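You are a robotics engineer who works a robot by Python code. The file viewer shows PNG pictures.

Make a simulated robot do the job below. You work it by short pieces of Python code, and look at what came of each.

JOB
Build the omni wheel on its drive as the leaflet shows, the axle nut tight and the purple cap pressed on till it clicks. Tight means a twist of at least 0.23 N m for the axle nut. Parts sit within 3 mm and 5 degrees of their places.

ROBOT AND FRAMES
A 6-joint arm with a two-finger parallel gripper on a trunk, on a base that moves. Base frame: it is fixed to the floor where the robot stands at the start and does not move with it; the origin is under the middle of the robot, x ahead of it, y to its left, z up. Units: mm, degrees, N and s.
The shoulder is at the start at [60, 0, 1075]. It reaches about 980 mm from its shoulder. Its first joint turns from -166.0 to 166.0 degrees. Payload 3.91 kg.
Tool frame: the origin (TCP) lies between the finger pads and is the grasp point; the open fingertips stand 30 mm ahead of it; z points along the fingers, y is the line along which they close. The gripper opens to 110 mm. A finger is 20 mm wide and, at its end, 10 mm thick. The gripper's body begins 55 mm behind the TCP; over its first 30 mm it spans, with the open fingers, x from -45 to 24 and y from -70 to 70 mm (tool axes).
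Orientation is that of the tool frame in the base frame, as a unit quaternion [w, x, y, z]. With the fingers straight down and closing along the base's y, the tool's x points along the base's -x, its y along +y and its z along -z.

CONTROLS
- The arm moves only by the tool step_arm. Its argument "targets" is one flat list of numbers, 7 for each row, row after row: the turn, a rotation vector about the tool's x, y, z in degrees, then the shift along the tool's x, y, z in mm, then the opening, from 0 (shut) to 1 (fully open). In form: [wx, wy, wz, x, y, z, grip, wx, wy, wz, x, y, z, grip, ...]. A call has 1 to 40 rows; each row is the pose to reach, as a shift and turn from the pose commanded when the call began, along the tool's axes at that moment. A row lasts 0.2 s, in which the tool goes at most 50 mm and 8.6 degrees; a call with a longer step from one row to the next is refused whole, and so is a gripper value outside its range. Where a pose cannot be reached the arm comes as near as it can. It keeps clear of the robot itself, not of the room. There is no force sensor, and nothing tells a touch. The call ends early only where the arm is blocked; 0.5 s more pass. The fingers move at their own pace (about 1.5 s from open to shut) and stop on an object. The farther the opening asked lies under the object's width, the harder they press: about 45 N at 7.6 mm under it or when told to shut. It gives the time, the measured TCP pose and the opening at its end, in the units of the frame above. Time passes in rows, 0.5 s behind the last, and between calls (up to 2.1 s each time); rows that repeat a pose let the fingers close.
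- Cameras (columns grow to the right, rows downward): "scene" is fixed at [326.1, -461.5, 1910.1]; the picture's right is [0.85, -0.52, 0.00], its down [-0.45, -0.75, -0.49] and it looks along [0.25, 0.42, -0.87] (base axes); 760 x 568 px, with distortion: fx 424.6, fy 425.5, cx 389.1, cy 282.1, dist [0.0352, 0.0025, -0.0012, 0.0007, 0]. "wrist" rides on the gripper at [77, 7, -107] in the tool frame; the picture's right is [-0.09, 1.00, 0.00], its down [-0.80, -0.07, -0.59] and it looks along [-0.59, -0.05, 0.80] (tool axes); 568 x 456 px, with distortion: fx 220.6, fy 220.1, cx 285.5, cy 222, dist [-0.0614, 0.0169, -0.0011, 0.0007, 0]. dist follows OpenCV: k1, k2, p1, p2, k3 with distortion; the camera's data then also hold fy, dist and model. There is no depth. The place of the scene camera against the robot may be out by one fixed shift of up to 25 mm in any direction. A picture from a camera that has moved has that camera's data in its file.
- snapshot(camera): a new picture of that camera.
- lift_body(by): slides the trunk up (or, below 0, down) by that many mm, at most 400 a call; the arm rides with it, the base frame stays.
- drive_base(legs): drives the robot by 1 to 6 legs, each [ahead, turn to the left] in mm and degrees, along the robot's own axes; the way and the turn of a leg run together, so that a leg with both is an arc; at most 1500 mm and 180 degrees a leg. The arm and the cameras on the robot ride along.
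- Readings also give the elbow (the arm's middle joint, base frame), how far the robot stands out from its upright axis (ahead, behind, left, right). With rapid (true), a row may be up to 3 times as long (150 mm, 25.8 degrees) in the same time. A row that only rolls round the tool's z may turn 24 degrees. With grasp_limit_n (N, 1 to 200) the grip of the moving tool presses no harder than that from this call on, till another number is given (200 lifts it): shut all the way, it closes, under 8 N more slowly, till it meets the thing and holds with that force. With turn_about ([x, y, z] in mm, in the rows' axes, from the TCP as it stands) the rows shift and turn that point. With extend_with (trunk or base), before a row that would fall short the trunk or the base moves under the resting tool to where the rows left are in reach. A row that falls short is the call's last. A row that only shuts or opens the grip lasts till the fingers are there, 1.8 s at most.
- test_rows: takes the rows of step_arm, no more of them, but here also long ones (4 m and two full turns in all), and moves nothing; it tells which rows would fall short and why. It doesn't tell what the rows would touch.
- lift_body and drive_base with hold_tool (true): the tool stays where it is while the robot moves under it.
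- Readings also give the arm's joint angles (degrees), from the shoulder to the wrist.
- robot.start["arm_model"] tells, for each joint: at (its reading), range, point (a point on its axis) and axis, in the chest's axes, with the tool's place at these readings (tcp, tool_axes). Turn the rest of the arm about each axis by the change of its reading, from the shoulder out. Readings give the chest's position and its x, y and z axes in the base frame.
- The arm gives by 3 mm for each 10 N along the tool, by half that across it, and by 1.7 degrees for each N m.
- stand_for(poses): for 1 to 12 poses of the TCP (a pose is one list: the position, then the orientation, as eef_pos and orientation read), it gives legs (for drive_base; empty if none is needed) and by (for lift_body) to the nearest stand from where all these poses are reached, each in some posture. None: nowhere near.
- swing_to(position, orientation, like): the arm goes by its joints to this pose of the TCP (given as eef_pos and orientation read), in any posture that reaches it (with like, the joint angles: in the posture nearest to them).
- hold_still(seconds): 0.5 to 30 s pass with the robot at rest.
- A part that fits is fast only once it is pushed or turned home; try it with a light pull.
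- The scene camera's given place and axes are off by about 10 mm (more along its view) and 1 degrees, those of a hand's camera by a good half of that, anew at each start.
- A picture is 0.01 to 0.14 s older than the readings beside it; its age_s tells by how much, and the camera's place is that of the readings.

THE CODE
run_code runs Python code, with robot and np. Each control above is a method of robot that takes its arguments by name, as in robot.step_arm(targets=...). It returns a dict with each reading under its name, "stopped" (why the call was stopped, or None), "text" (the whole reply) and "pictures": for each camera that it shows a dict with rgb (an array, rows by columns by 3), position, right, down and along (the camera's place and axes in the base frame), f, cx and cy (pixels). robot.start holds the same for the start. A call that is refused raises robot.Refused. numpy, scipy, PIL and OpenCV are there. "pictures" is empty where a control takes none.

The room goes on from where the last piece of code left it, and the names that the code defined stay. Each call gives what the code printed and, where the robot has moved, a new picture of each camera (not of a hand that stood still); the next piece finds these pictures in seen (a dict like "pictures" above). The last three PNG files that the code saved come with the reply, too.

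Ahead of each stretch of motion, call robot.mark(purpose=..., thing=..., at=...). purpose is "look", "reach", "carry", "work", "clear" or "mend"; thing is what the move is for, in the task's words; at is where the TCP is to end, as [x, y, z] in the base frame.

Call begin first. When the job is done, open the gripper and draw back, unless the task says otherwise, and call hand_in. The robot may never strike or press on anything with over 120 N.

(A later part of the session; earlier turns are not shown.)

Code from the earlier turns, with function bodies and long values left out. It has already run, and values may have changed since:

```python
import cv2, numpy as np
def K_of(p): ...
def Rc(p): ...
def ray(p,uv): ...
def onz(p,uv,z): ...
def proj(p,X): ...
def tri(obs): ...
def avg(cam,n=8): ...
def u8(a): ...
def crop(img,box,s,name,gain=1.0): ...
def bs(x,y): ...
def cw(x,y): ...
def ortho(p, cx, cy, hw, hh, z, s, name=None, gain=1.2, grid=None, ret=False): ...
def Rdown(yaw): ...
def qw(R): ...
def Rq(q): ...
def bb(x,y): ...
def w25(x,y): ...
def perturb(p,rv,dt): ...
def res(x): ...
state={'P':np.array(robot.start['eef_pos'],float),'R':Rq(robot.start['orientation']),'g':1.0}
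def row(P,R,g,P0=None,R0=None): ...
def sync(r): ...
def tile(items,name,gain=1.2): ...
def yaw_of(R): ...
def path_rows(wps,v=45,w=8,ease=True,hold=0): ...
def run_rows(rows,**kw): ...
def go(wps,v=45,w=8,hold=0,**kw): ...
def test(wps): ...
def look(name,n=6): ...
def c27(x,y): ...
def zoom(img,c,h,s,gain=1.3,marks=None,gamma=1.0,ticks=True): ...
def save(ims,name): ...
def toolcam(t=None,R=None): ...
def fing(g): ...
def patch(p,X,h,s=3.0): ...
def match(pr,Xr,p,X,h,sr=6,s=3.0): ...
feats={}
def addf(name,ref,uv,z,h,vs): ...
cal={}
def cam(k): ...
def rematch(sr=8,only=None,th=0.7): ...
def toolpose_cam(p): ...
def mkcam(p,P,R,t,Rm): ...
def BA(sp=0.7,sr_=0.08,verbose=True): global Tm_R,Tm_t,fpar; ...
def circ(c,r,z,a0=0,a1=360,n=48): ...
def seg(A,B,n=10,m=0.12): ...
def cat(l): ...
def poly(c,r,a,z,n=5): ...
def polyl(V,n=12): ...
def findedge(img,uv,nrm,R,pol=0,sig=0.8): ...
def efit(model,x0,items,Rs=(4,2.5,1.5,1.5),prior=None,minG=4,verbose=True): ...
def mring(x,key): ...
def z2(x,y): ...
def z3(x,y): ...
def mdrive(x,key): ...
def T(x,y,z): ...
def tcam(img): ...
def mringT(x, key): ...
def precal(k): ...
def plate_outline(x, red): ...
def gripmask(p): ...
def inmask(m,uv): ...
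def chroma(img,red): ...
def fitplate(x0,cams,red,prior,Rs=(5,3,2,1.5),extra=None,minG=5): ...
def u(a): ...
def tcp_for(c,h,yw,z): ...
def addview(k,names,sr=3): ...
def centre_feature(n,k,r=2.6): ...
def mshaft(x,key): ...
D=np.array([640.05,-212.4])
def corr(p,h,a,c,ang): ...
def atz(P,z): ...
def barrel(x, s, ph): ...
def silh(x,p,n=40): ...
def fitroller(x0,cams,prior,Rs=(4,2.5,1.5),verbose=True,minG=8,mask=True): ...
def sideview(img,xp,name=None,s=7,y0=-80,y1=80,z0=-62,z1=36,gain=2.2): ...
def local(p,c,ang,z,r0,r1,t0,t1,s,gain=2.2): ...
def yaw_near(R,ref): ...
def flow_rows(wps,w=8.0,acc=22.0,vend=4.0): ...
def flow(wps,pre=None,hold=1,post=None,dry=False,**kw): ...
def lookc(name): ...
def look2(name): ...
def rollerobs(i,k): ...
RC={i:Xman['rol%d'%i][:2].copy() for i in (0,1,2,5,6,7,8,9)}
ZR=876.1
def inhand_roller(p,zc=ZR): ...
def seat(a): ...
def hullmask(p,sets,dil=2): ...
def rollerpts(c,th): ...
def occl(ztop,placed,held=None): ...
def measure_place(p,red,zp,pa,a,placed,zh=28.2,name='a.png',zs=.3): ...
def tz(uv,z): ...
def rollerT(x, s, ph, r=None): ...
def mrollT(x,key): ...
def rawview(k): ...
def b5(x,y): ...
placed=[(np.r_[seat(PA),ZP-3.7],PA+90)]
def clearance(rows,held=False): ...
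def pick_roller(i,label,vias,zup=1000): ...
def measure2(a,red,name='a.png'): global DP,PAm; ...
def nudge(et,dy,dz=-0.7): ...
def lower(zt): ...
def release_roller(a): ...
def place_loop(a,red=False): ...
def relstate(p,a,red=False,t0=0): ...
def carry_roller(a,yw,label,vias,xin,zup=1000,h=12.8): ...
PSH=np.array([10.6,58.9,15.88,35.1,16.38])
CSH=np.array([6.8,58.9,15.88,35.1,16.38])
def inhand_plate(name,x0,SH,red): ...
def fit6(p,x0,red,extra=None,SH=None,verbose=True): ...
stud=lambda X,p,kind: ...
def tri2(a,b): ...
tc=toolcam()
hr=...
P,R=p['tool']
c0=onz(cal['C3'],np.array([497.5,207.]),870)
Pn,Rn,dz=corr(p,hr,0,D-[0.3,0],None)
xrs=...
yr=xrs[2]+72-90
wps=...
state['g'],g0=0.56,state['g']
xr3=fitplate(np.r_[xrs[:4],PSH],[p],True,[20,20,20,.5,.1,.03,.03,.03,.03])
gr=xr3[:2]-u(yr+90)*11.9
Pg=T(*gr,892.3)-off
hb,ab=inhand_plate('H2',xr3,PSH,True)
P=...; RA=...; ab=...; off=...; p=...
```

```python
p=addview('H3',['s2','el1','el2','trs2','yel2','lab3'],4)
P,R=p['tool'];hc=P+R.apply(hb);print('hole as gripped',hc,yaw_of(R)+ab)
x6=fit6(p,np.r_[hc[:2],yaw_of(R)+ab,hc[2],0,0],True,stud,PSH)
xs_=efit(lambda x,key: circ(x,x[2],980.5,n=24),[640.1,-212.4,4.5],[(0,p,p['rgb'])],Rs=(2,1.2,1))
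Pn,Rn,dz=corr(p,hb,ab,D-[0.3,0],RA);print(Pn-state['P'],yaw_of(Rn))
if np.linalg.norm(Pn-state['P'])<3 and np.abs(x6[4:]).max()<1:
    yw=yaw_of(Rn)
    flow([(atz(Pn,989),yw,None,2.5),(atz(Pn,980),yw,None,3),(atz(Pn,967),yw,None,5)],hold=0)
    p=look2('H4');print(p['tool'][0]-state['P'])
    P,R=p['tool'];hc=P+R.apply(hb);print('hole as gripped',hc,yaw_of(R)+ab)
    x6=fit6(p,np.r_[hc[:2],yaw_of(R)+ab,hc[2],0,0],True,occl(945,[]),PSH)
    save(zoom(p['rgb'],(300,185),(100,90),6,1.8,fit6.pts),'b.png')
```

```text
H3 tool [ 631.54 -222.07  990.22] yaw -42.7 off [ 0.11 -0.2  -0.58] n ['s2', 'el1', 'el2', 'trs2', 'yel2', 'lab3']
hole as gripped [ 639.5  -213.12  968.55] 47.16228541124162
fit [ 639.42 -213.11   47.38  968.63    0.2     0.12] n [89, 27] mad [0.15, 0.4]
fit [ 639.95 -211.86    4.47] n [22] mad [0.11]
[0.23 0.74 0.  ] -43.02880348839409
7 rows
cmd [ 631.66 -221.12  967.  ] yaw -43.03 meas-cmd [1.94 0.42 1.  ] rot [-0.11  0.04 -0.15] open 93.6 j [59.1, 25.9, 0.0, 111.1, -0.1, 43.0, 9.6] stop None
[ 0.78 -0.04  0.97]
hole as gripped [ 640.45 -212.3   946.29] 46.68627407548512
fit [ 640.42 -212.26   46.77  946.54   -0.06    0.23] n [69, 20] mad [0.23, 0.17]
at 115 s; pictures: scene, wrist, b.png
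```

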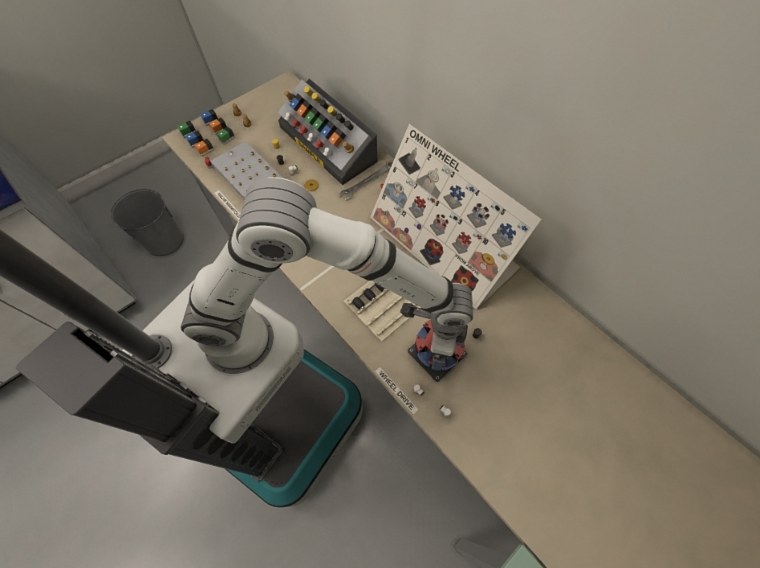

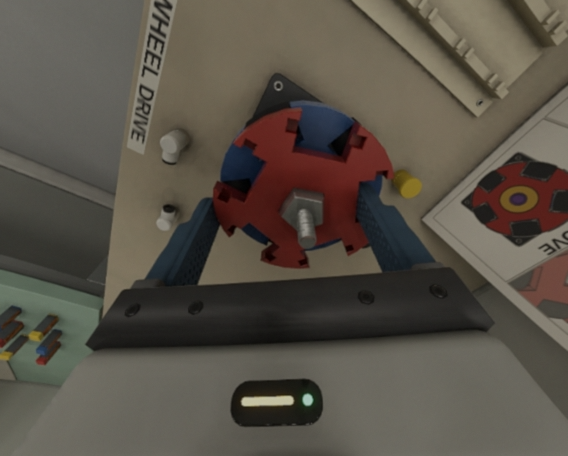

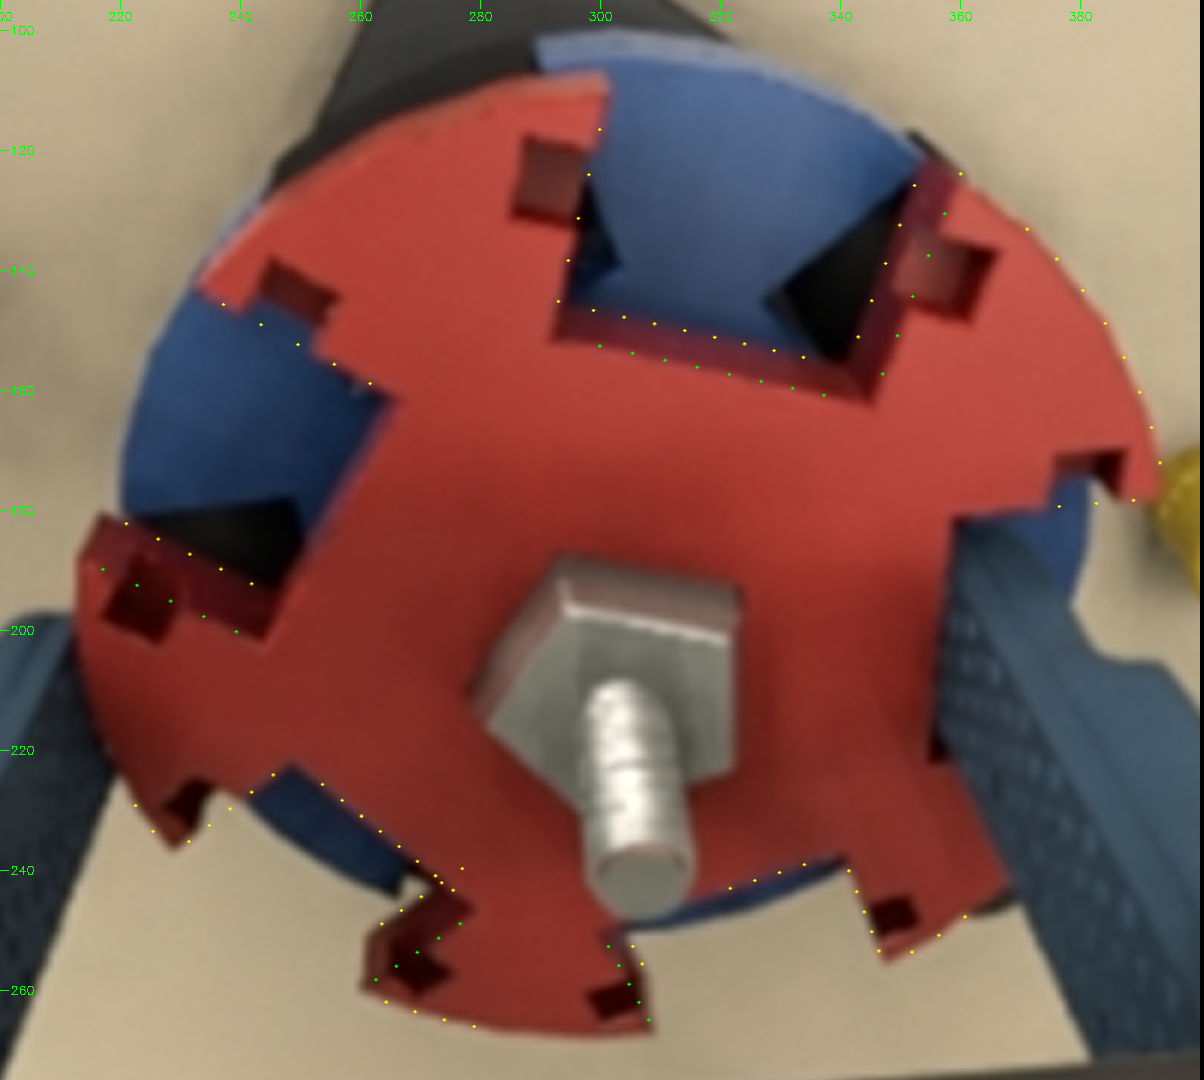

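```python
run_rows([(state['P'].copy(),state['R'],0.92)])
p=lookc('H5');p=addview('H5',['s2','el1','el2','trs2','yel2'],4)
x6=fit6(p,np.r_[640.3,-212.3,46.8,946,0,0],True,occl(945,[]),PSH)
blue_placed=placed;placed=[];ZP=x6[3];PA=x6[2];DP=x6[:2].copy();RS=48.45;BX=0.35
offD=np.array([0.8,0.6,0.1]);offT=np.array([1.0,0.6,0.0])
def place_loop(a,red=True):
    et,dy,xp,xt=measure2(a,red)
    for it in range(2):
        if abs(et[0]+BX)<0.42 and abs(et[1])<0.6 and abs(dy)<1.6: break
        nudge(et,dy);et,dy,xp,xt=measure2(a,red)
    if abs(et[0]+BX)<0.5 and abs(et[1])<0.7: return lower(ZP+32.1)
def pick_roller(i,label,vias,zup=1005,g0=30/110):
    P=state['P'].copy();c=RC[i];Pg=T(*c,ZR+28.3)-offT
    robot.mark(purpose='reach',thing=label,at=[float(c[0]),float(c[1]),904.4])
    wps=[(atz(P,zup),None,g0,30,14)]+vias+[(atz(Pg,955),-79,30/110,45,25),(atz(Pg,922),-79,None,20),(Pg,-79,None,10)]
    print('clear',clearance(flow(wps,dry=True)))
    flow(wps,hold=0,post=[0.0],grasp_limit_n=15)
    p=look2('g%d'%i)
    return efit(mrollT,[0,0,28.4,0,0],[(0,tc,np.sqrt(p['rgb'])*16)],Rs=(2.5,1.5,1.2),prior=[3,1,.02,1,5],minG=1)
xg=pick_roller(0,'roller 1 of 5 for the red plate',[(T(600,-140,1024),-55,0.4,45,30),(T(545,-20,985),-76,30/110,45,20)],zup=1024,g0=0.85)
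a=PA+144;carry_roller(a,a-90-180,'roller 1 of 5 into the red plate',[(T(570,-140,1010),-79,None,45,30)],xg[0],zup=1010,h=12.3)
r_=place_loop(a)
```

```text
cmd [ 631.66 -221.12  967.  ] yaw -43.03 meas-cmd [2.14 0.32 0.7 ] rot [-0.11  0.04 -0.15] open 101.7 j [59.1, 26.0, 0.0, 111.0, -0.1, 42.9, 9.6] stop None
H5 tool [ 632.6  -220.86  967.19] yaw -43.14 off [0.94 0.26 0.19] n ['s2', 'el1', 'el2', 'trs2', 'yel2']
fit [ 640.53 -211.97   46.88  945.75    0.16   -0.05] n [74, 20] mad [0.22, 0.14]
clear 21.51107837814594
13 rows
cmd [530.98   5.35 904.4 ] yaw -79.00 meas-cmd [0.72 0.75 0.5 ] rot [ 0.09 -0.07  0.03] open 22.7 j [33.8, 16.8, 0.0, 144.0, 0.0, 19.3, 70.6] stop None
fit [ 0.7   0.32 28.4   1.48 -2.1 ] n [46] mad [0.23]
clear 10.902057404835869
11 rows
cmd [ 592.19 -221.95  986.35] yaw -79.12 meas-cmd [-0.19  0.95  0.45] rot [0.16 0.02 0.16] open 22.7 j [62.0, 20.7, 0.0, 116.1, 0.0, 43.3, 42.4] stop None
fit [ 639.69 -211.46   46.75  945.34   10.55   58.9    15.88   35.1    16.38] n [29, 13] mad [0.14, 0.11]
in hand [ 0.65  0.17 28.4  -0.17 -1.56] | needs tool x -0.45 y 0.17 yaw -0.31 h 12.7 off [-0.34  1.18  0.1 ]
4 rows
cmd [ 592.19 -221.95  977.85] yaw -79.12 meas-cmd [1.71 0.05 0.25] rot [0.16 0.02 0.16] open 22.7 j [62.0, 21.5, 0.0, 116.5, 0.0, 42.0, 42.5] stop None
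fit [ 0.53  0.12 28.4  -0.17 -1.08] n [47] mad [0.17]
z off -0.04092237202974047
at 125 s; pictures: scene, wrist, a.png, b.png
```

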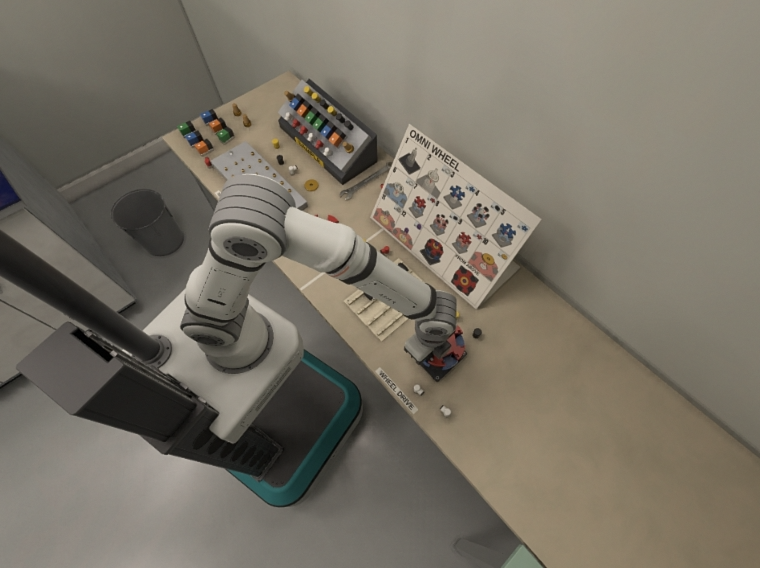

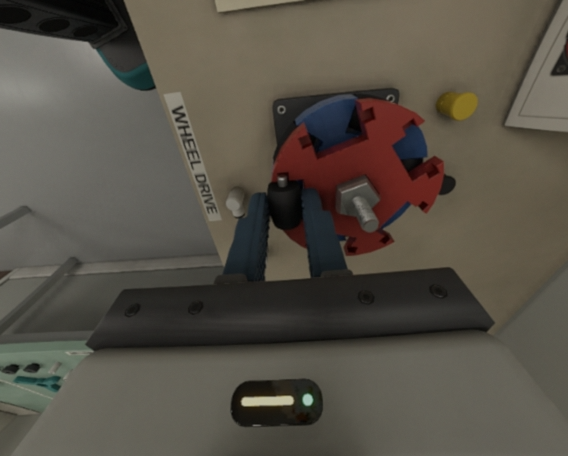

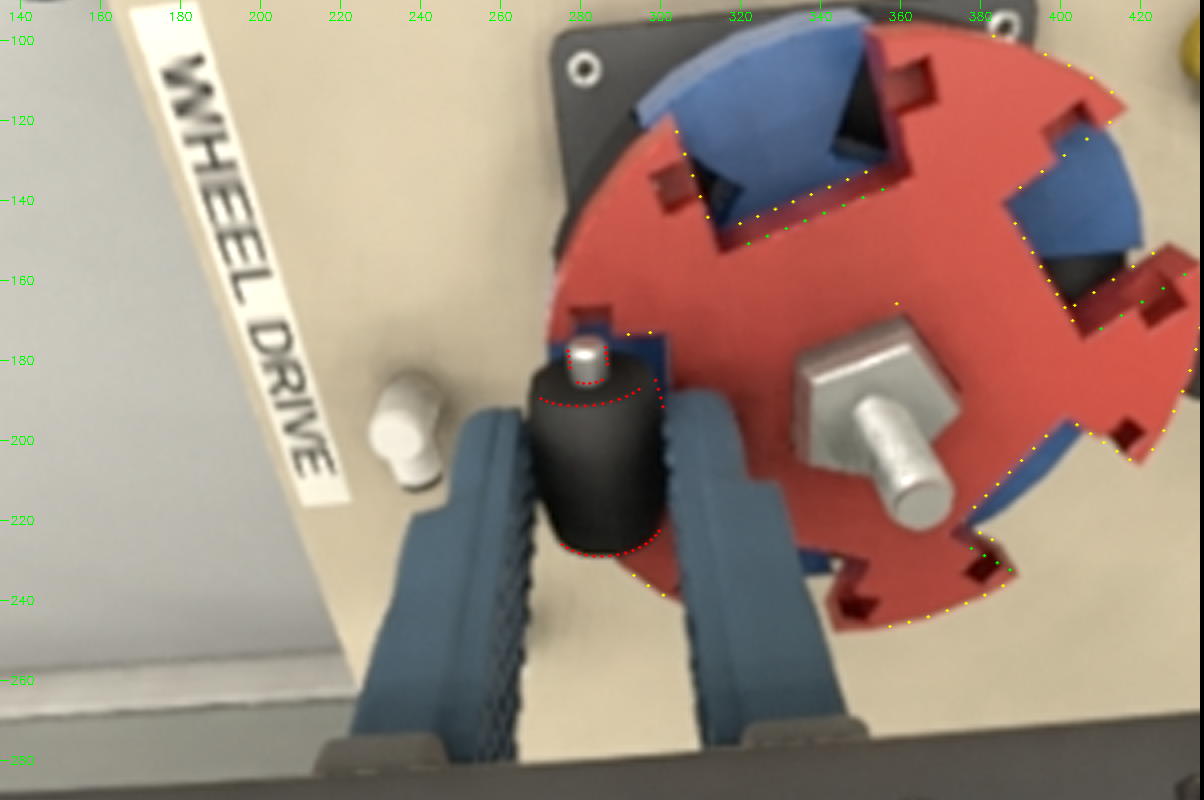

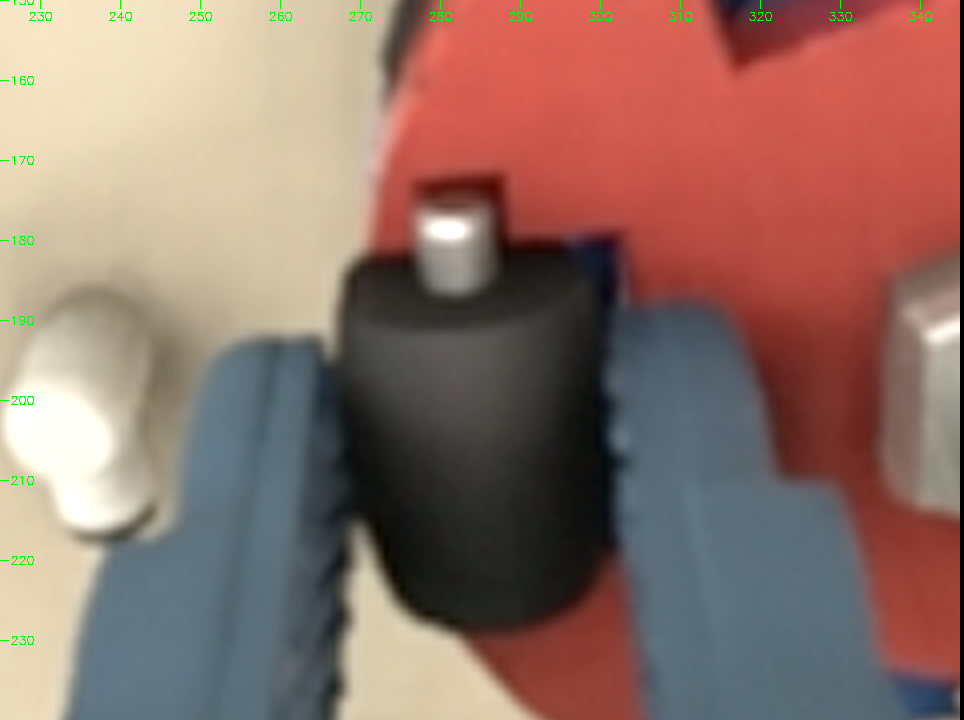

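```python
ok=release_roller(a);print(ok)
if ok:
    DP=np.array([640.3,-212.0]);ZP=945.6
    xg=pick_roller(1,'roller 2 of 5 for the red plate',[(T(578,-120,1005),-79,None,45,30)])
    a=PA+216;carry_roller(a,a+90-360,'roller 2 of 5 into the red plate',[(T(578,-190,1012),-38,None,45,25),(T(598,-255,1012),-18,None,45,22)],xg[0],zup=1010,h=12.3)
    r_=place_loop(a)
```

```text
cmd [ 592.19 -221.95  977.85] yaw -79.12 meas-cmd [0.91 0.25 1.55] rot [0.16 0.02 0.16] open 28.7 j [62.0, 21.5, 0.0, 116.5, 0.0, 42.2, 42.5] stop None
fit [-0.29  0.83 36.2   0.94  0.28] n [46] mad [0.25]
True
clear 9.827864659179198
12 rows
cmd [569.11  12.73 904.4 ] yaw -79.00 meas-cmd [0.99 1.27 0.5 ] rot [-0.15 -0.18  0.03] open 22.3 j [31.5, 19.8, 0.0, 138.0, -0.4, 21.9, 73.3] stop None
fit [ 0.69  0.35 28.4   1.52 -2.16] n [45] mad [0.22]
clear 10.818175471645727
14 rows
cmd [ 633.73 -260.71  986.2 ] yaw -7.12 meas-cmd [1.17 1.11 0.4 ] rot [-0.11  0.01 -0.22] open 22.3 j [62.7, 26.9, 0.0, 105.7, 0.0, 47.3, -30.1] stop None
fit [ 641.27 -212.3    46.72  945.09   10.61   58.91   15.89   35.08   16.38] n [31, 14] mad [0.14, 0.2]
in hand [ 0.49  0.17 28.4  -0.59 -2.07] | needs tool x -1.06 y -0.22 yaw -0.03 h 12.8 off [0.78 0.52 0.1 ]
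cmd [ 634.4  -261.01  985.5 ] yaw -7.12 meas-cmd [ 1.2   0.01 -0.5 ] rot [-0.11  0.01 -0.22] open 22.3 j [62.7, 27.2, 0.0, 105.5, 0.0, 47.2, -30.0] stop None
fit [ 641.2  -212.55   46.84  945.57   10.6    58.91   15.89   35.08   16.38] n [31, 15] mad [0.14, 0.15]
in hand [ 0.51  0.18 28.4  -0.6  -2.28] | needs tool x 0.09 y 0.64 yaw 0.11 h 11.6 off [ 1.19 -0.38  0.1 ]
cmd [ 634.05 -260.31  984.8 ] yaw -7.12 meas-cmd [-0.25 -0.09 -0.2 ] rot [-0.12 -0.11 -0.33] open 22.3 j [62.7, 27.1, 0.0, 105.7, 0.0, 47.0, -30.0] stop None
fit [ 640.6  -212.31   46.74  945.37   10.61   58.9    15.89   35.09   16.38] n [33, 9] mad [0.11, 0.2]
in hand [ 0.49  0.16 28.4  -0.53 -1.95] | needs tool x -0.56 y 0.03 yaw 0.05 h 11.1 off [ 0.26 -0.18  0.1 ]
3 rows
cmd [ 634.05 -260.31  977.7 ] yaw -7.12 meas-cmd [0.55 0.71 1.3 ] rot [-0.12 -0.11 -0.33] open 22.3 j [62.7, 27.7, 0.0, 105.9, 0.0, 46.2, -30.0] stop None
fit [ 0.46  0.14 28.4  -0.64 -1.72] n [44] mad [0.19]
z off 0.7455402462849179
at 134 s; pictures: scene, wrist, c.png, a.png, b.png
```

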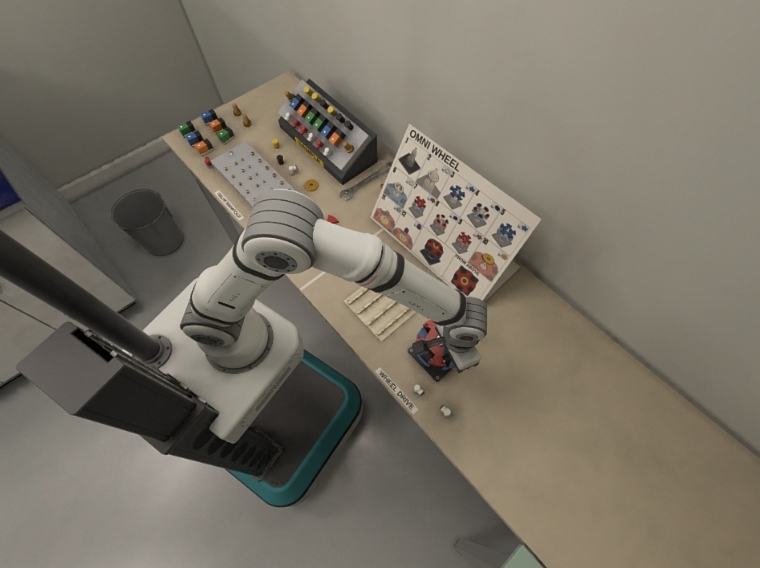

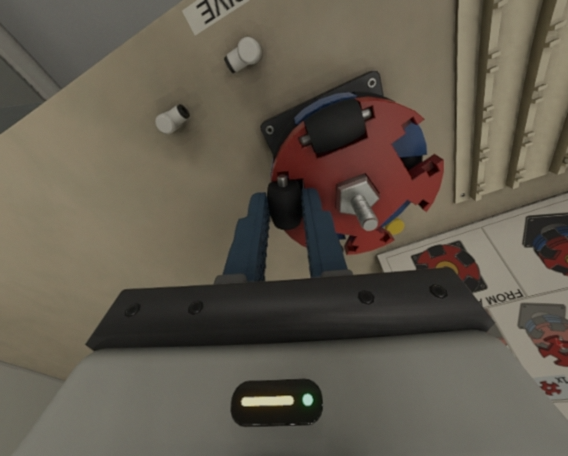

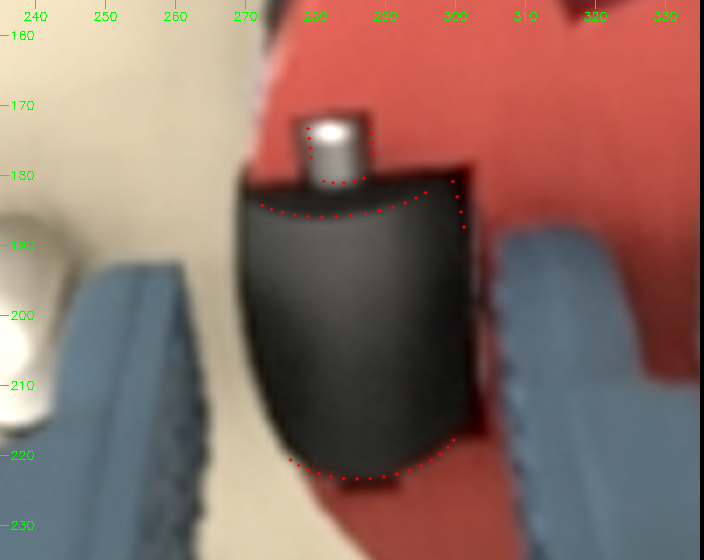

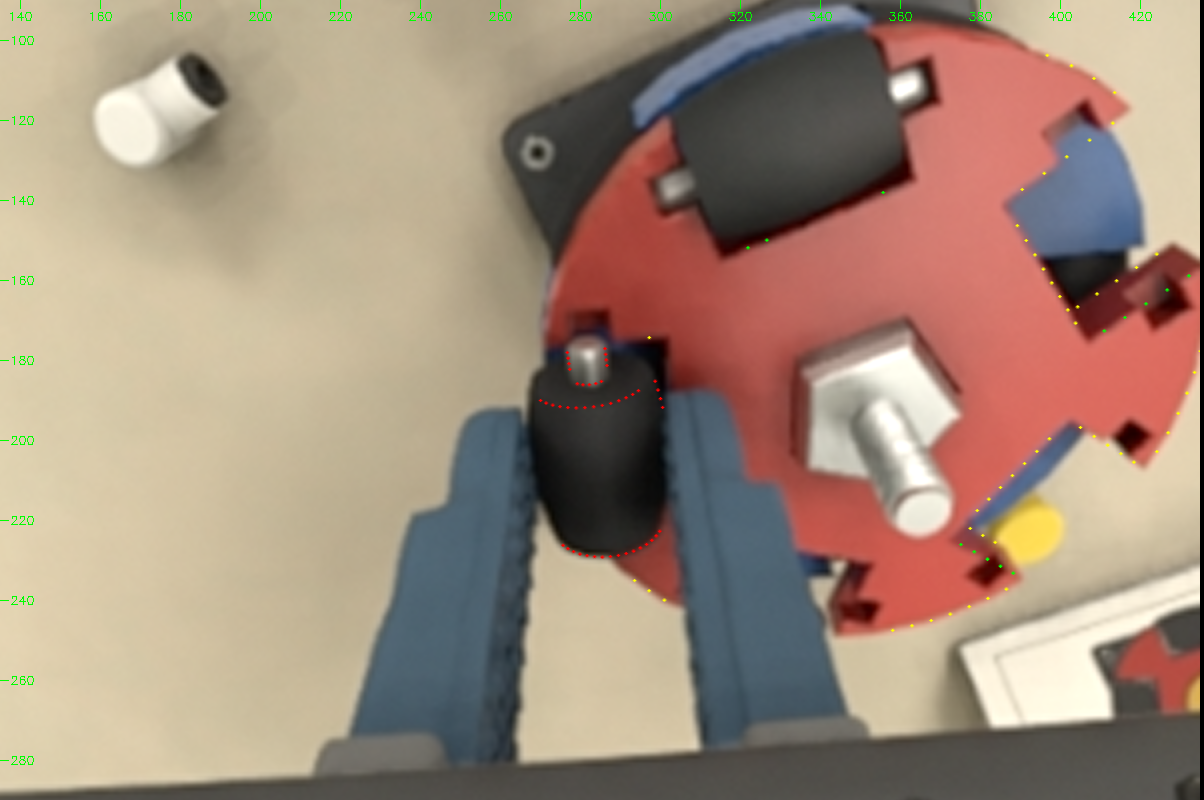

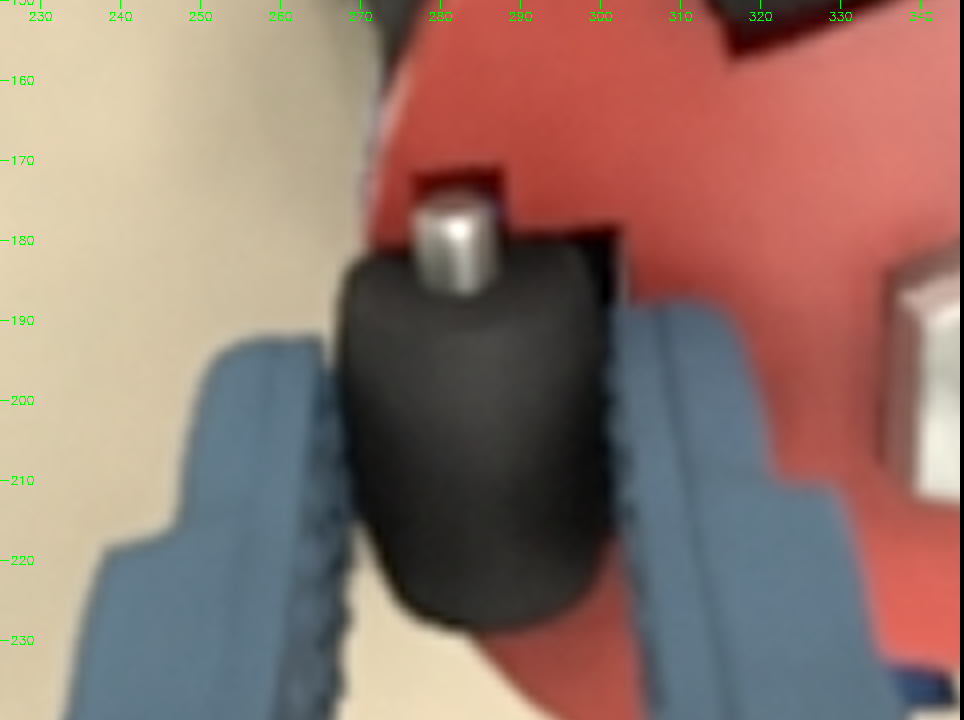

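```python
def nudge(et,dy,dz=-0.7,k=0.8):
    P=state['P'].copy();v=state['R'].apply([k*(et[0]+BX),k*et[1],0]);yw=state['yaw']+(dy if abs(dy)>0.6 else 0)
    state['yaw']=yw
    run_rows([(P+np.r_[v[:2],dz],Rdown(yw),state['g'])])
ok=release_roller(a);print(ok)
if ok:
    xg=pick_roller(2,'roller 3 of 5 for the red plate',[(T(598,-255,1012),-18,None,45,22),(T(585,-190,1012),-38,None,45,25)],zup=1005)
    a=PA+72;carry_roller(a,a+90-360,'roller 3 of 5 into the red plate',[(T(612,-120,1010),-135,None,45,30)],xg[0],zup=1008,h=12.3)
    r_=place_loop(a)
```

```text
cmd [ 634.05 -260.31  977.7 ] yaw -7.12 meas-cmd [0.65 0.71 0.9 ] rot [-0.12 -0.11 -0.22] open 28.6 j [62.7, 27.7, 0.0, 105.9, 0.0, 46.1, -30.0] stop None
fit [-0.72  0.81 36.2   0.49  0.68] n [44] mad [0.18]
True
clear 10.098027522468069
15 rows
cmd [609.4   20.66 904.4 ] yaw -79.00 meas-cmd [2.4  0.94 0.5 ] rot [ 0.1  -0.23 -0.29] open 22.5 j [29.9, 23.1, 0.0, 131.4, 0.1, 25.2, 74.6] stop None
fit [ 0.61  0.31 28.4   0.75 -1.74] n [47] mad [0.18]
clear 10.650733371372294
14 rows
cmd [ 615.96 -170.25  986.2 ] yaw -151.12 meas-cmd [ 1.04  1.65 -0.4 ] rot [ 0.03  0.36 -0.03] open 22.5 j [54.7, 19.9, 0.0, 117.6, -0.3, 42.7, 122.1] stop None
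fit [ 640.45 -211.2    46.64  946.24   10.59   58.91   15.88   35.09   16.38] n [25, 11] mad [0.14, 0.09]
in hand [ 0.44  0.01 28.4   0.08 -1.9 ] | needs tool x -0.34 y 0.52 yaw -0.22 h 11.7 off [1.09 2.   0.1 ]
4 rows
cmd [ 615.96 -170.25  977.7 ] yaw -151.12 meas-cmd [ 2.34 -0.25  0.9 ] rot [ 0.03  0.36 -0.03] open 22.5 j [54.8, 20.8, 0.0, 117.7, -0.3, 41.8, 122.0] stop None
fit [ 0.44 -0.04 28.4  -0.15 -0.52] n [44] mad [0.21]
z off 0.13114454214633042
at 144 s; pictures: scene, wrist, c.png, a.png, b.png
```

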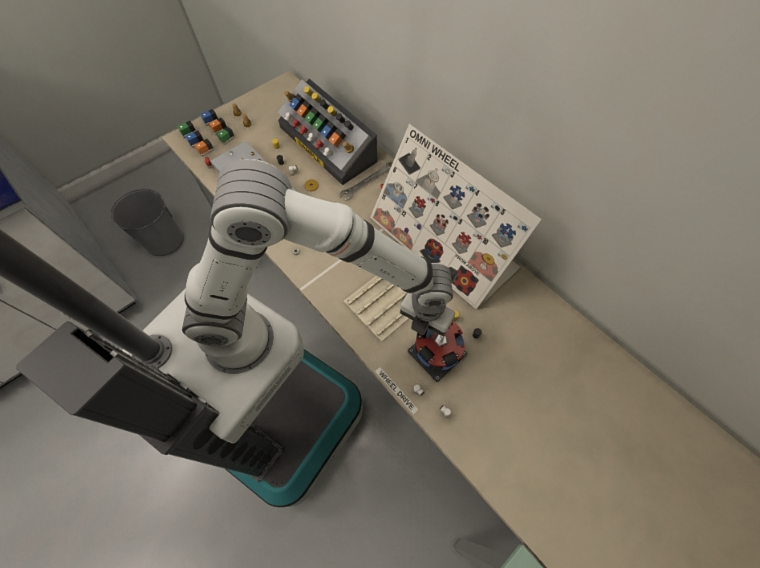

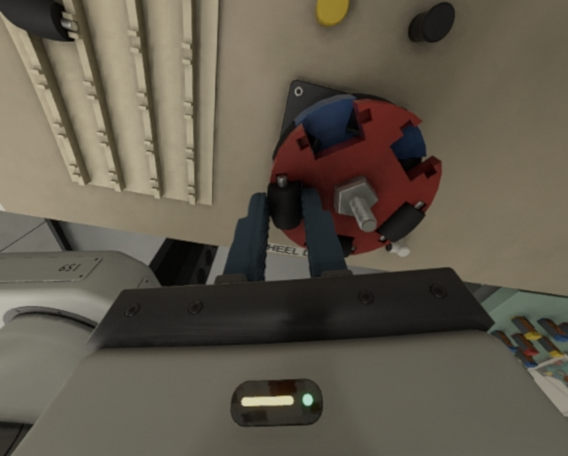

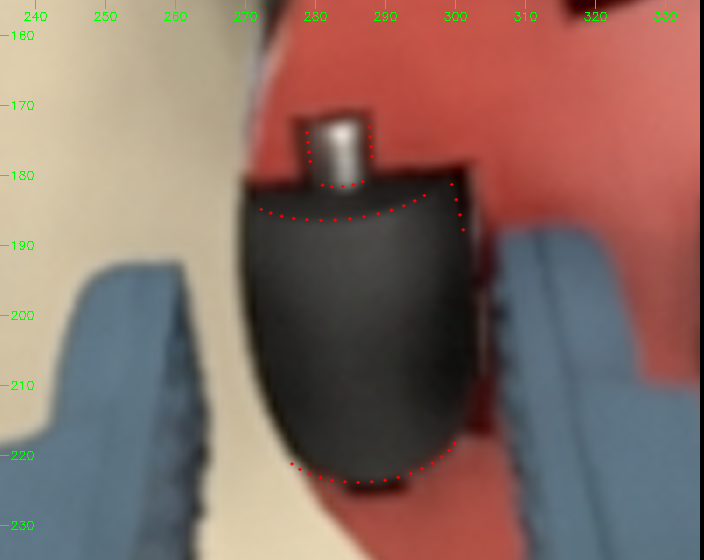

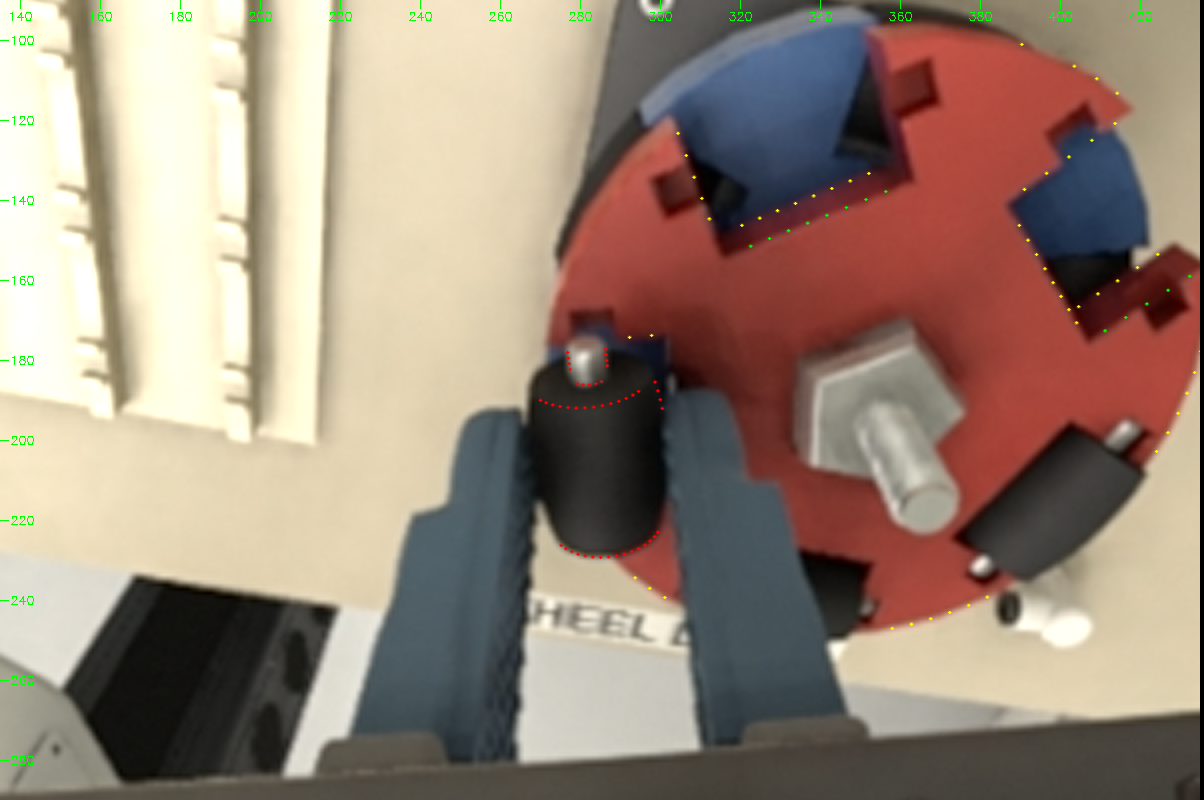

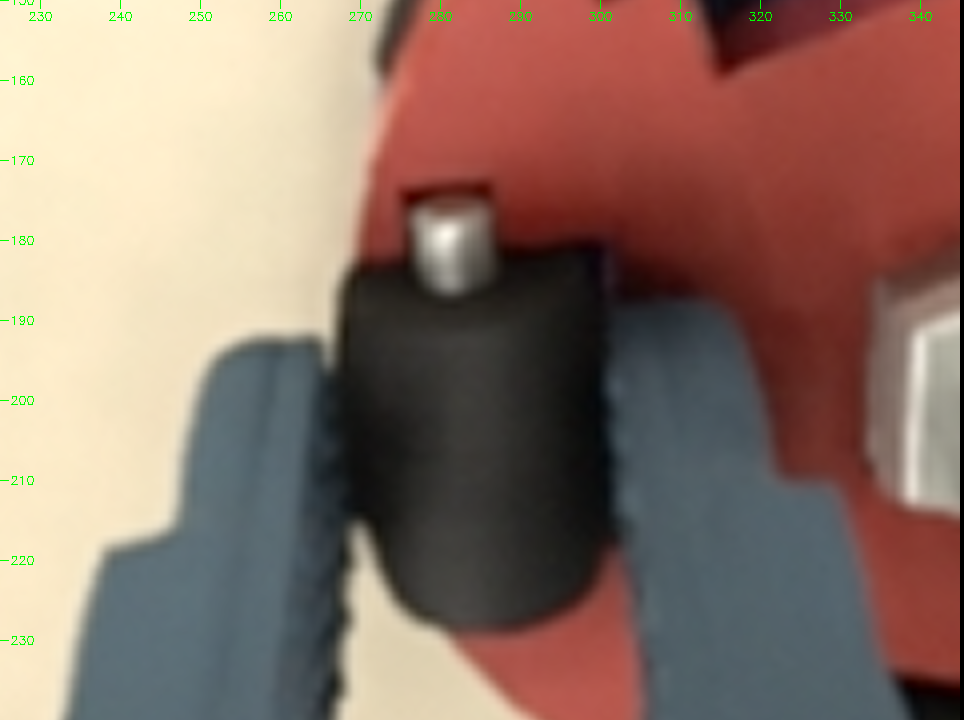

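```python
ok=release_roller(a);print(ok)
if ok:
    xg=pick_roller(3,'roller 4 of 5 for the red plate',[(T(625,-110,1005),-125,None,45,30)],zup=1002)
    a=PA;carry_roller(a,a-90,'roller 4 of 5 into the red plate',[(T(668,-120,1008),-50,None,45,30)],xg[0],zup=1008,h=12.3)
    r_=place_loop(a)
```

```text
cmd [ 615.96 -170.25  977.7 ] yaw -151.12 meas-cmd [ 2.34 -0.25  0.7 ] rot [ 0.03  0.36 -0.03] open 28.7 j [54.7, 20.8, 0.0, 117.7, -0.3, 41.8, 122.0] stop None
fit [-0.93  0.05 36.2  -0.34  1.15] n [44] mad [0.2]
True
clear 10.117480852186993
15 rows
cmd [648.66  28.29 904.4 ] yaw -79.00 meas-cmd [ 0.04  0.41 -1.1 ] rot [-0.09  0.07  0.12] open 22.6 j [28.4, 26.6, 0.0, 124.6, -0.1, 28.8, 76.0] stop None
fit [ 1.48  0.39 28.4   1.32 -1.13] n [47] mad [0.22]
clear 10.039165226449942
10 rows
cmd [ 673.37 -177.94  986.2 ] yaw -43.12 meas-cmd [0.63 0.34 0.6 ] rot [ 0.11 -0.04  0.31] open 22.6 j [52.5, 25.8, 0.0, 107.6, 0.1, 46.5, 15.8] stop None
fit [ 640.12 -212.18   47.01  945.07   10.6    58.9    15.88   35.1    16.38] n [19, 4] mad [0.1, 0.05]
in hand [ 1.37 -0.1  28.4   0.82 -0.95] | needs tool x -0.35 y 0.49 yaw 0.09 h 12.8 off [0.17 0.23 0.1 ]
4 rows
cmd [ 673.37 -177.94  977.7 ] yaw -43.12 meas-cmd [ 0.43  0.54 -0.1 ] rot [ 0.11 -0.04  0.05] open 22.6 j [52.5, 26.6, 0.0, 107.9, 0.1, 45.4, 15.9] stop None
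fit [ 1.29 -0.08 28.4   0.88 -0.78] n [46] mad [0.12]
z off -0.11468515193064377
at 152 s; pictures: scene, wrist, c.png, a.png, b.png
```

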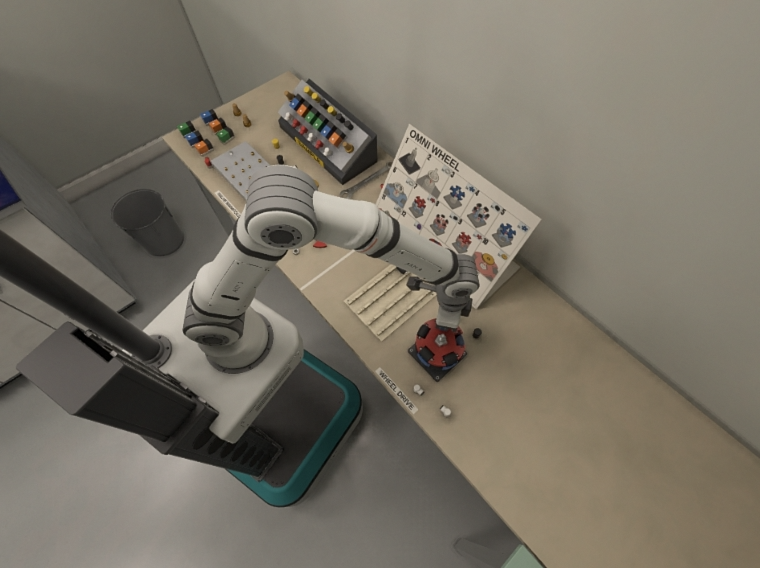

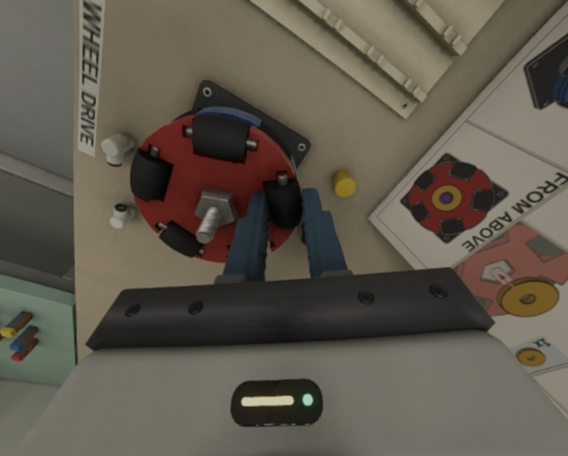

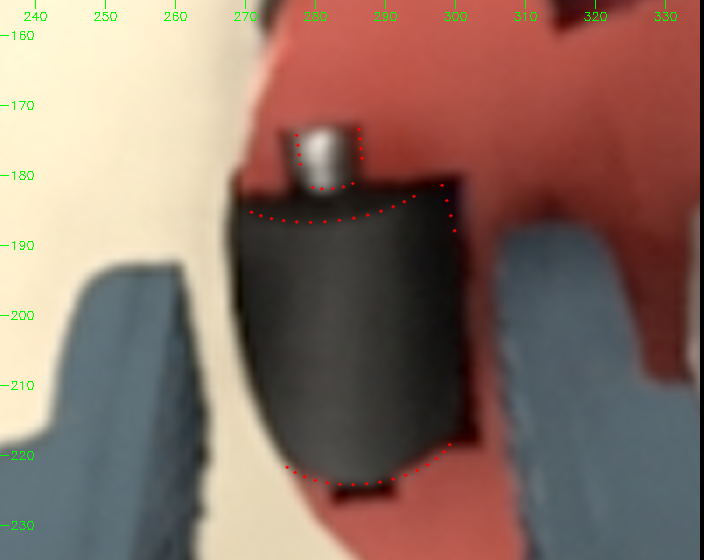

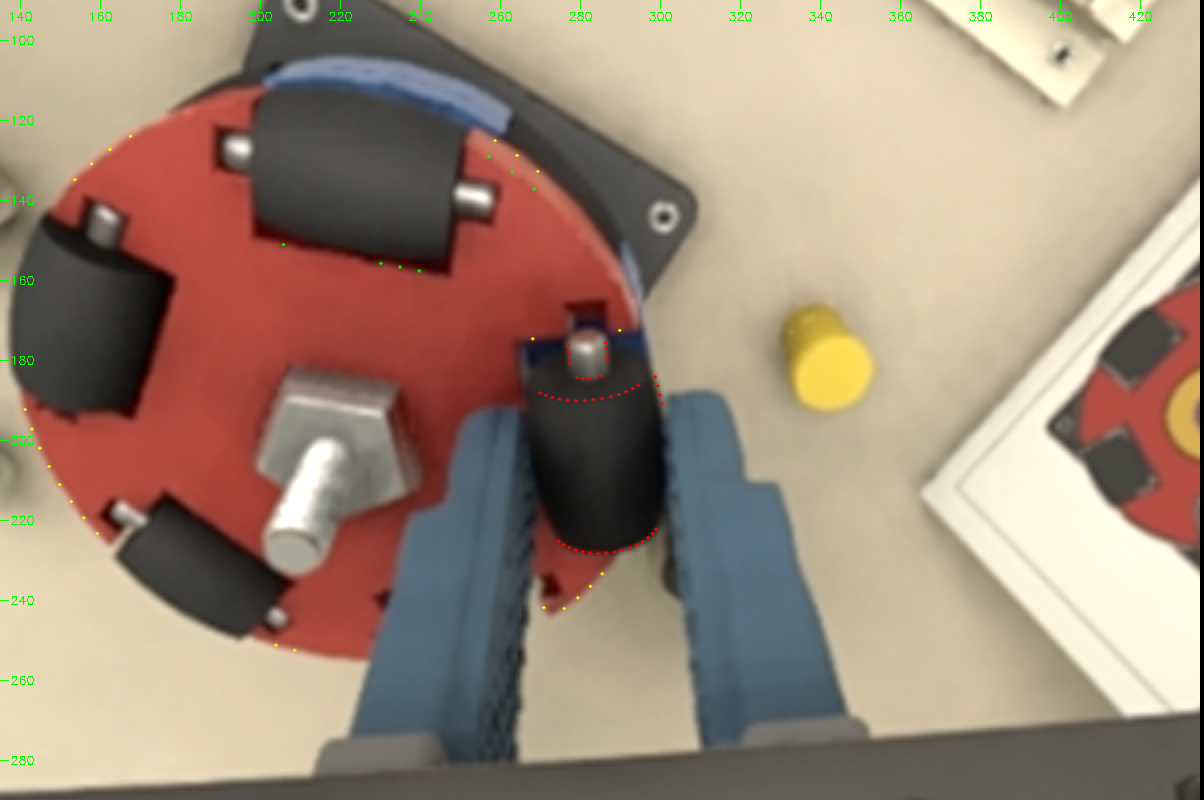

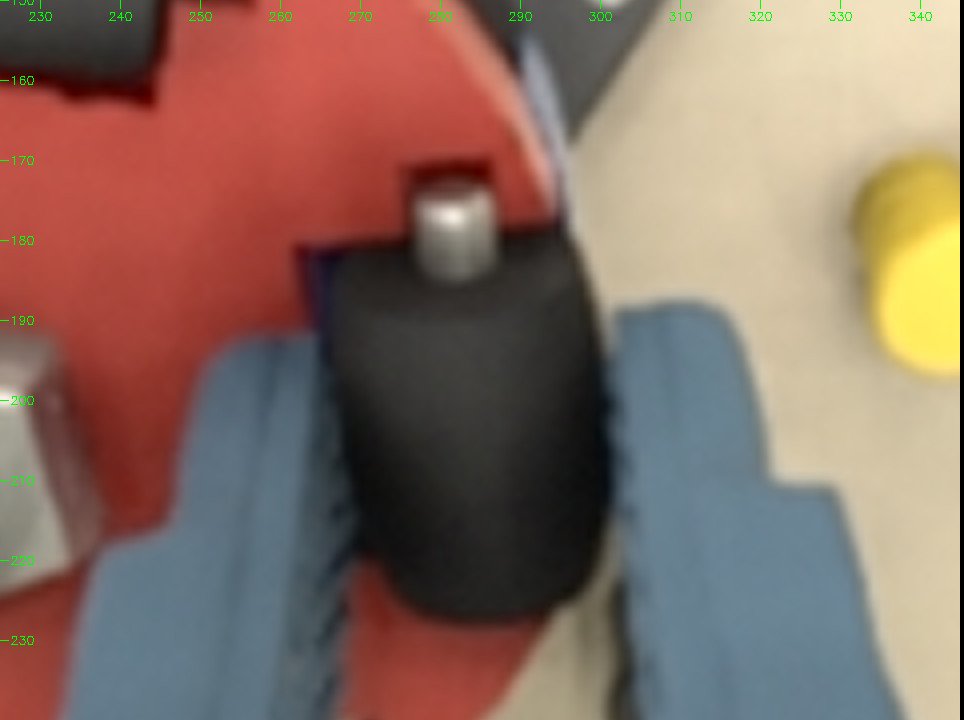

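```python
ok=release_roller(a);print(ok)
if ok:
    RC[4]=RC[4]+u(101)*0.7
    xg=pick_roller(4,'roller 5 of 5 for the red plate',[(T(678,-110,1003),-55,None,45,30)],zup=1002)
    a=PA+288;carry_roller(a,a-90-360,'roller 5 of 5 into the red plate',[(T(694,-150,1010),-102,None,45,30)],xg[0],zup=1010,h=12.3)
    r_=place_loop(a)
```

```text
cmd [ 673.37 -177.94  977.7 ] yaw -43.12 meas-cmd [ 0.63  0.64 -0.1 ] rot [0.   0.   0.05] open 28.7 j [52.4, 26.6, 0.0, 107.9, 0.0, 45.4, 16.0] stop None
fit [ 0.79 -0.84 36.2   0.2   0.82] n [45] mad [0.14]
True
clear 9.786400589696768
11 rows
cmd [687.79  36.61 904.4 ] yaw -79.00 meas-cmd [ 0.01 -0.91  0.5 ] rot [ 0.    0.   -0.04] open 22.6 j [27.2, 30.1, 0.0, 117.6, 0.0, 32.3, 77.3] stop None
fit [ 0.48  0.44 28.4   1.11 -1.9 ] n [45] mad [0.14]
clear 10.140717884887746
11 rows
cmd [ 683.35 -233.2   986.2 ] yaw -115.12 meas-cmd [ 0.85  0.6  -0.5 ] rot [0.04 0.16 0.06] open 22.6 j [57.2, 30.0, 0.0, 100.4, 0.0, 49.7, 83.2] stop None
fit [ 639.12 -211.98   47.17  945.31   10.6    58.9    15.88   35.1    16.38] n [18, 9] mad [0.16, 0.1]
in hand [ 0.37 -0.23 28.4   0.63 -1.1 ] | needs tool x -0.60 y -0.07 yaw 0.29 h 12.6 off [0.17 0.93 0.1 ]
4 rows
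cmd [ 683.35 -233.2   977.7 ] yaw -115.12 meas-cmd [1.85 0.3  0.5 ] rot [0.   0.   0.06] open 22.6 j [57.2, 30.7, 0.0, 100.7, 0.0, 48.7, 83.2] stop None
fit [ 0.31 -0.21 28.4   0.58 -0.9 ] n [46] mad [0.16]
z off 0.41491739535649685
at 160 s; pictures: scene, wrist, c.png, a.png, b.png
```

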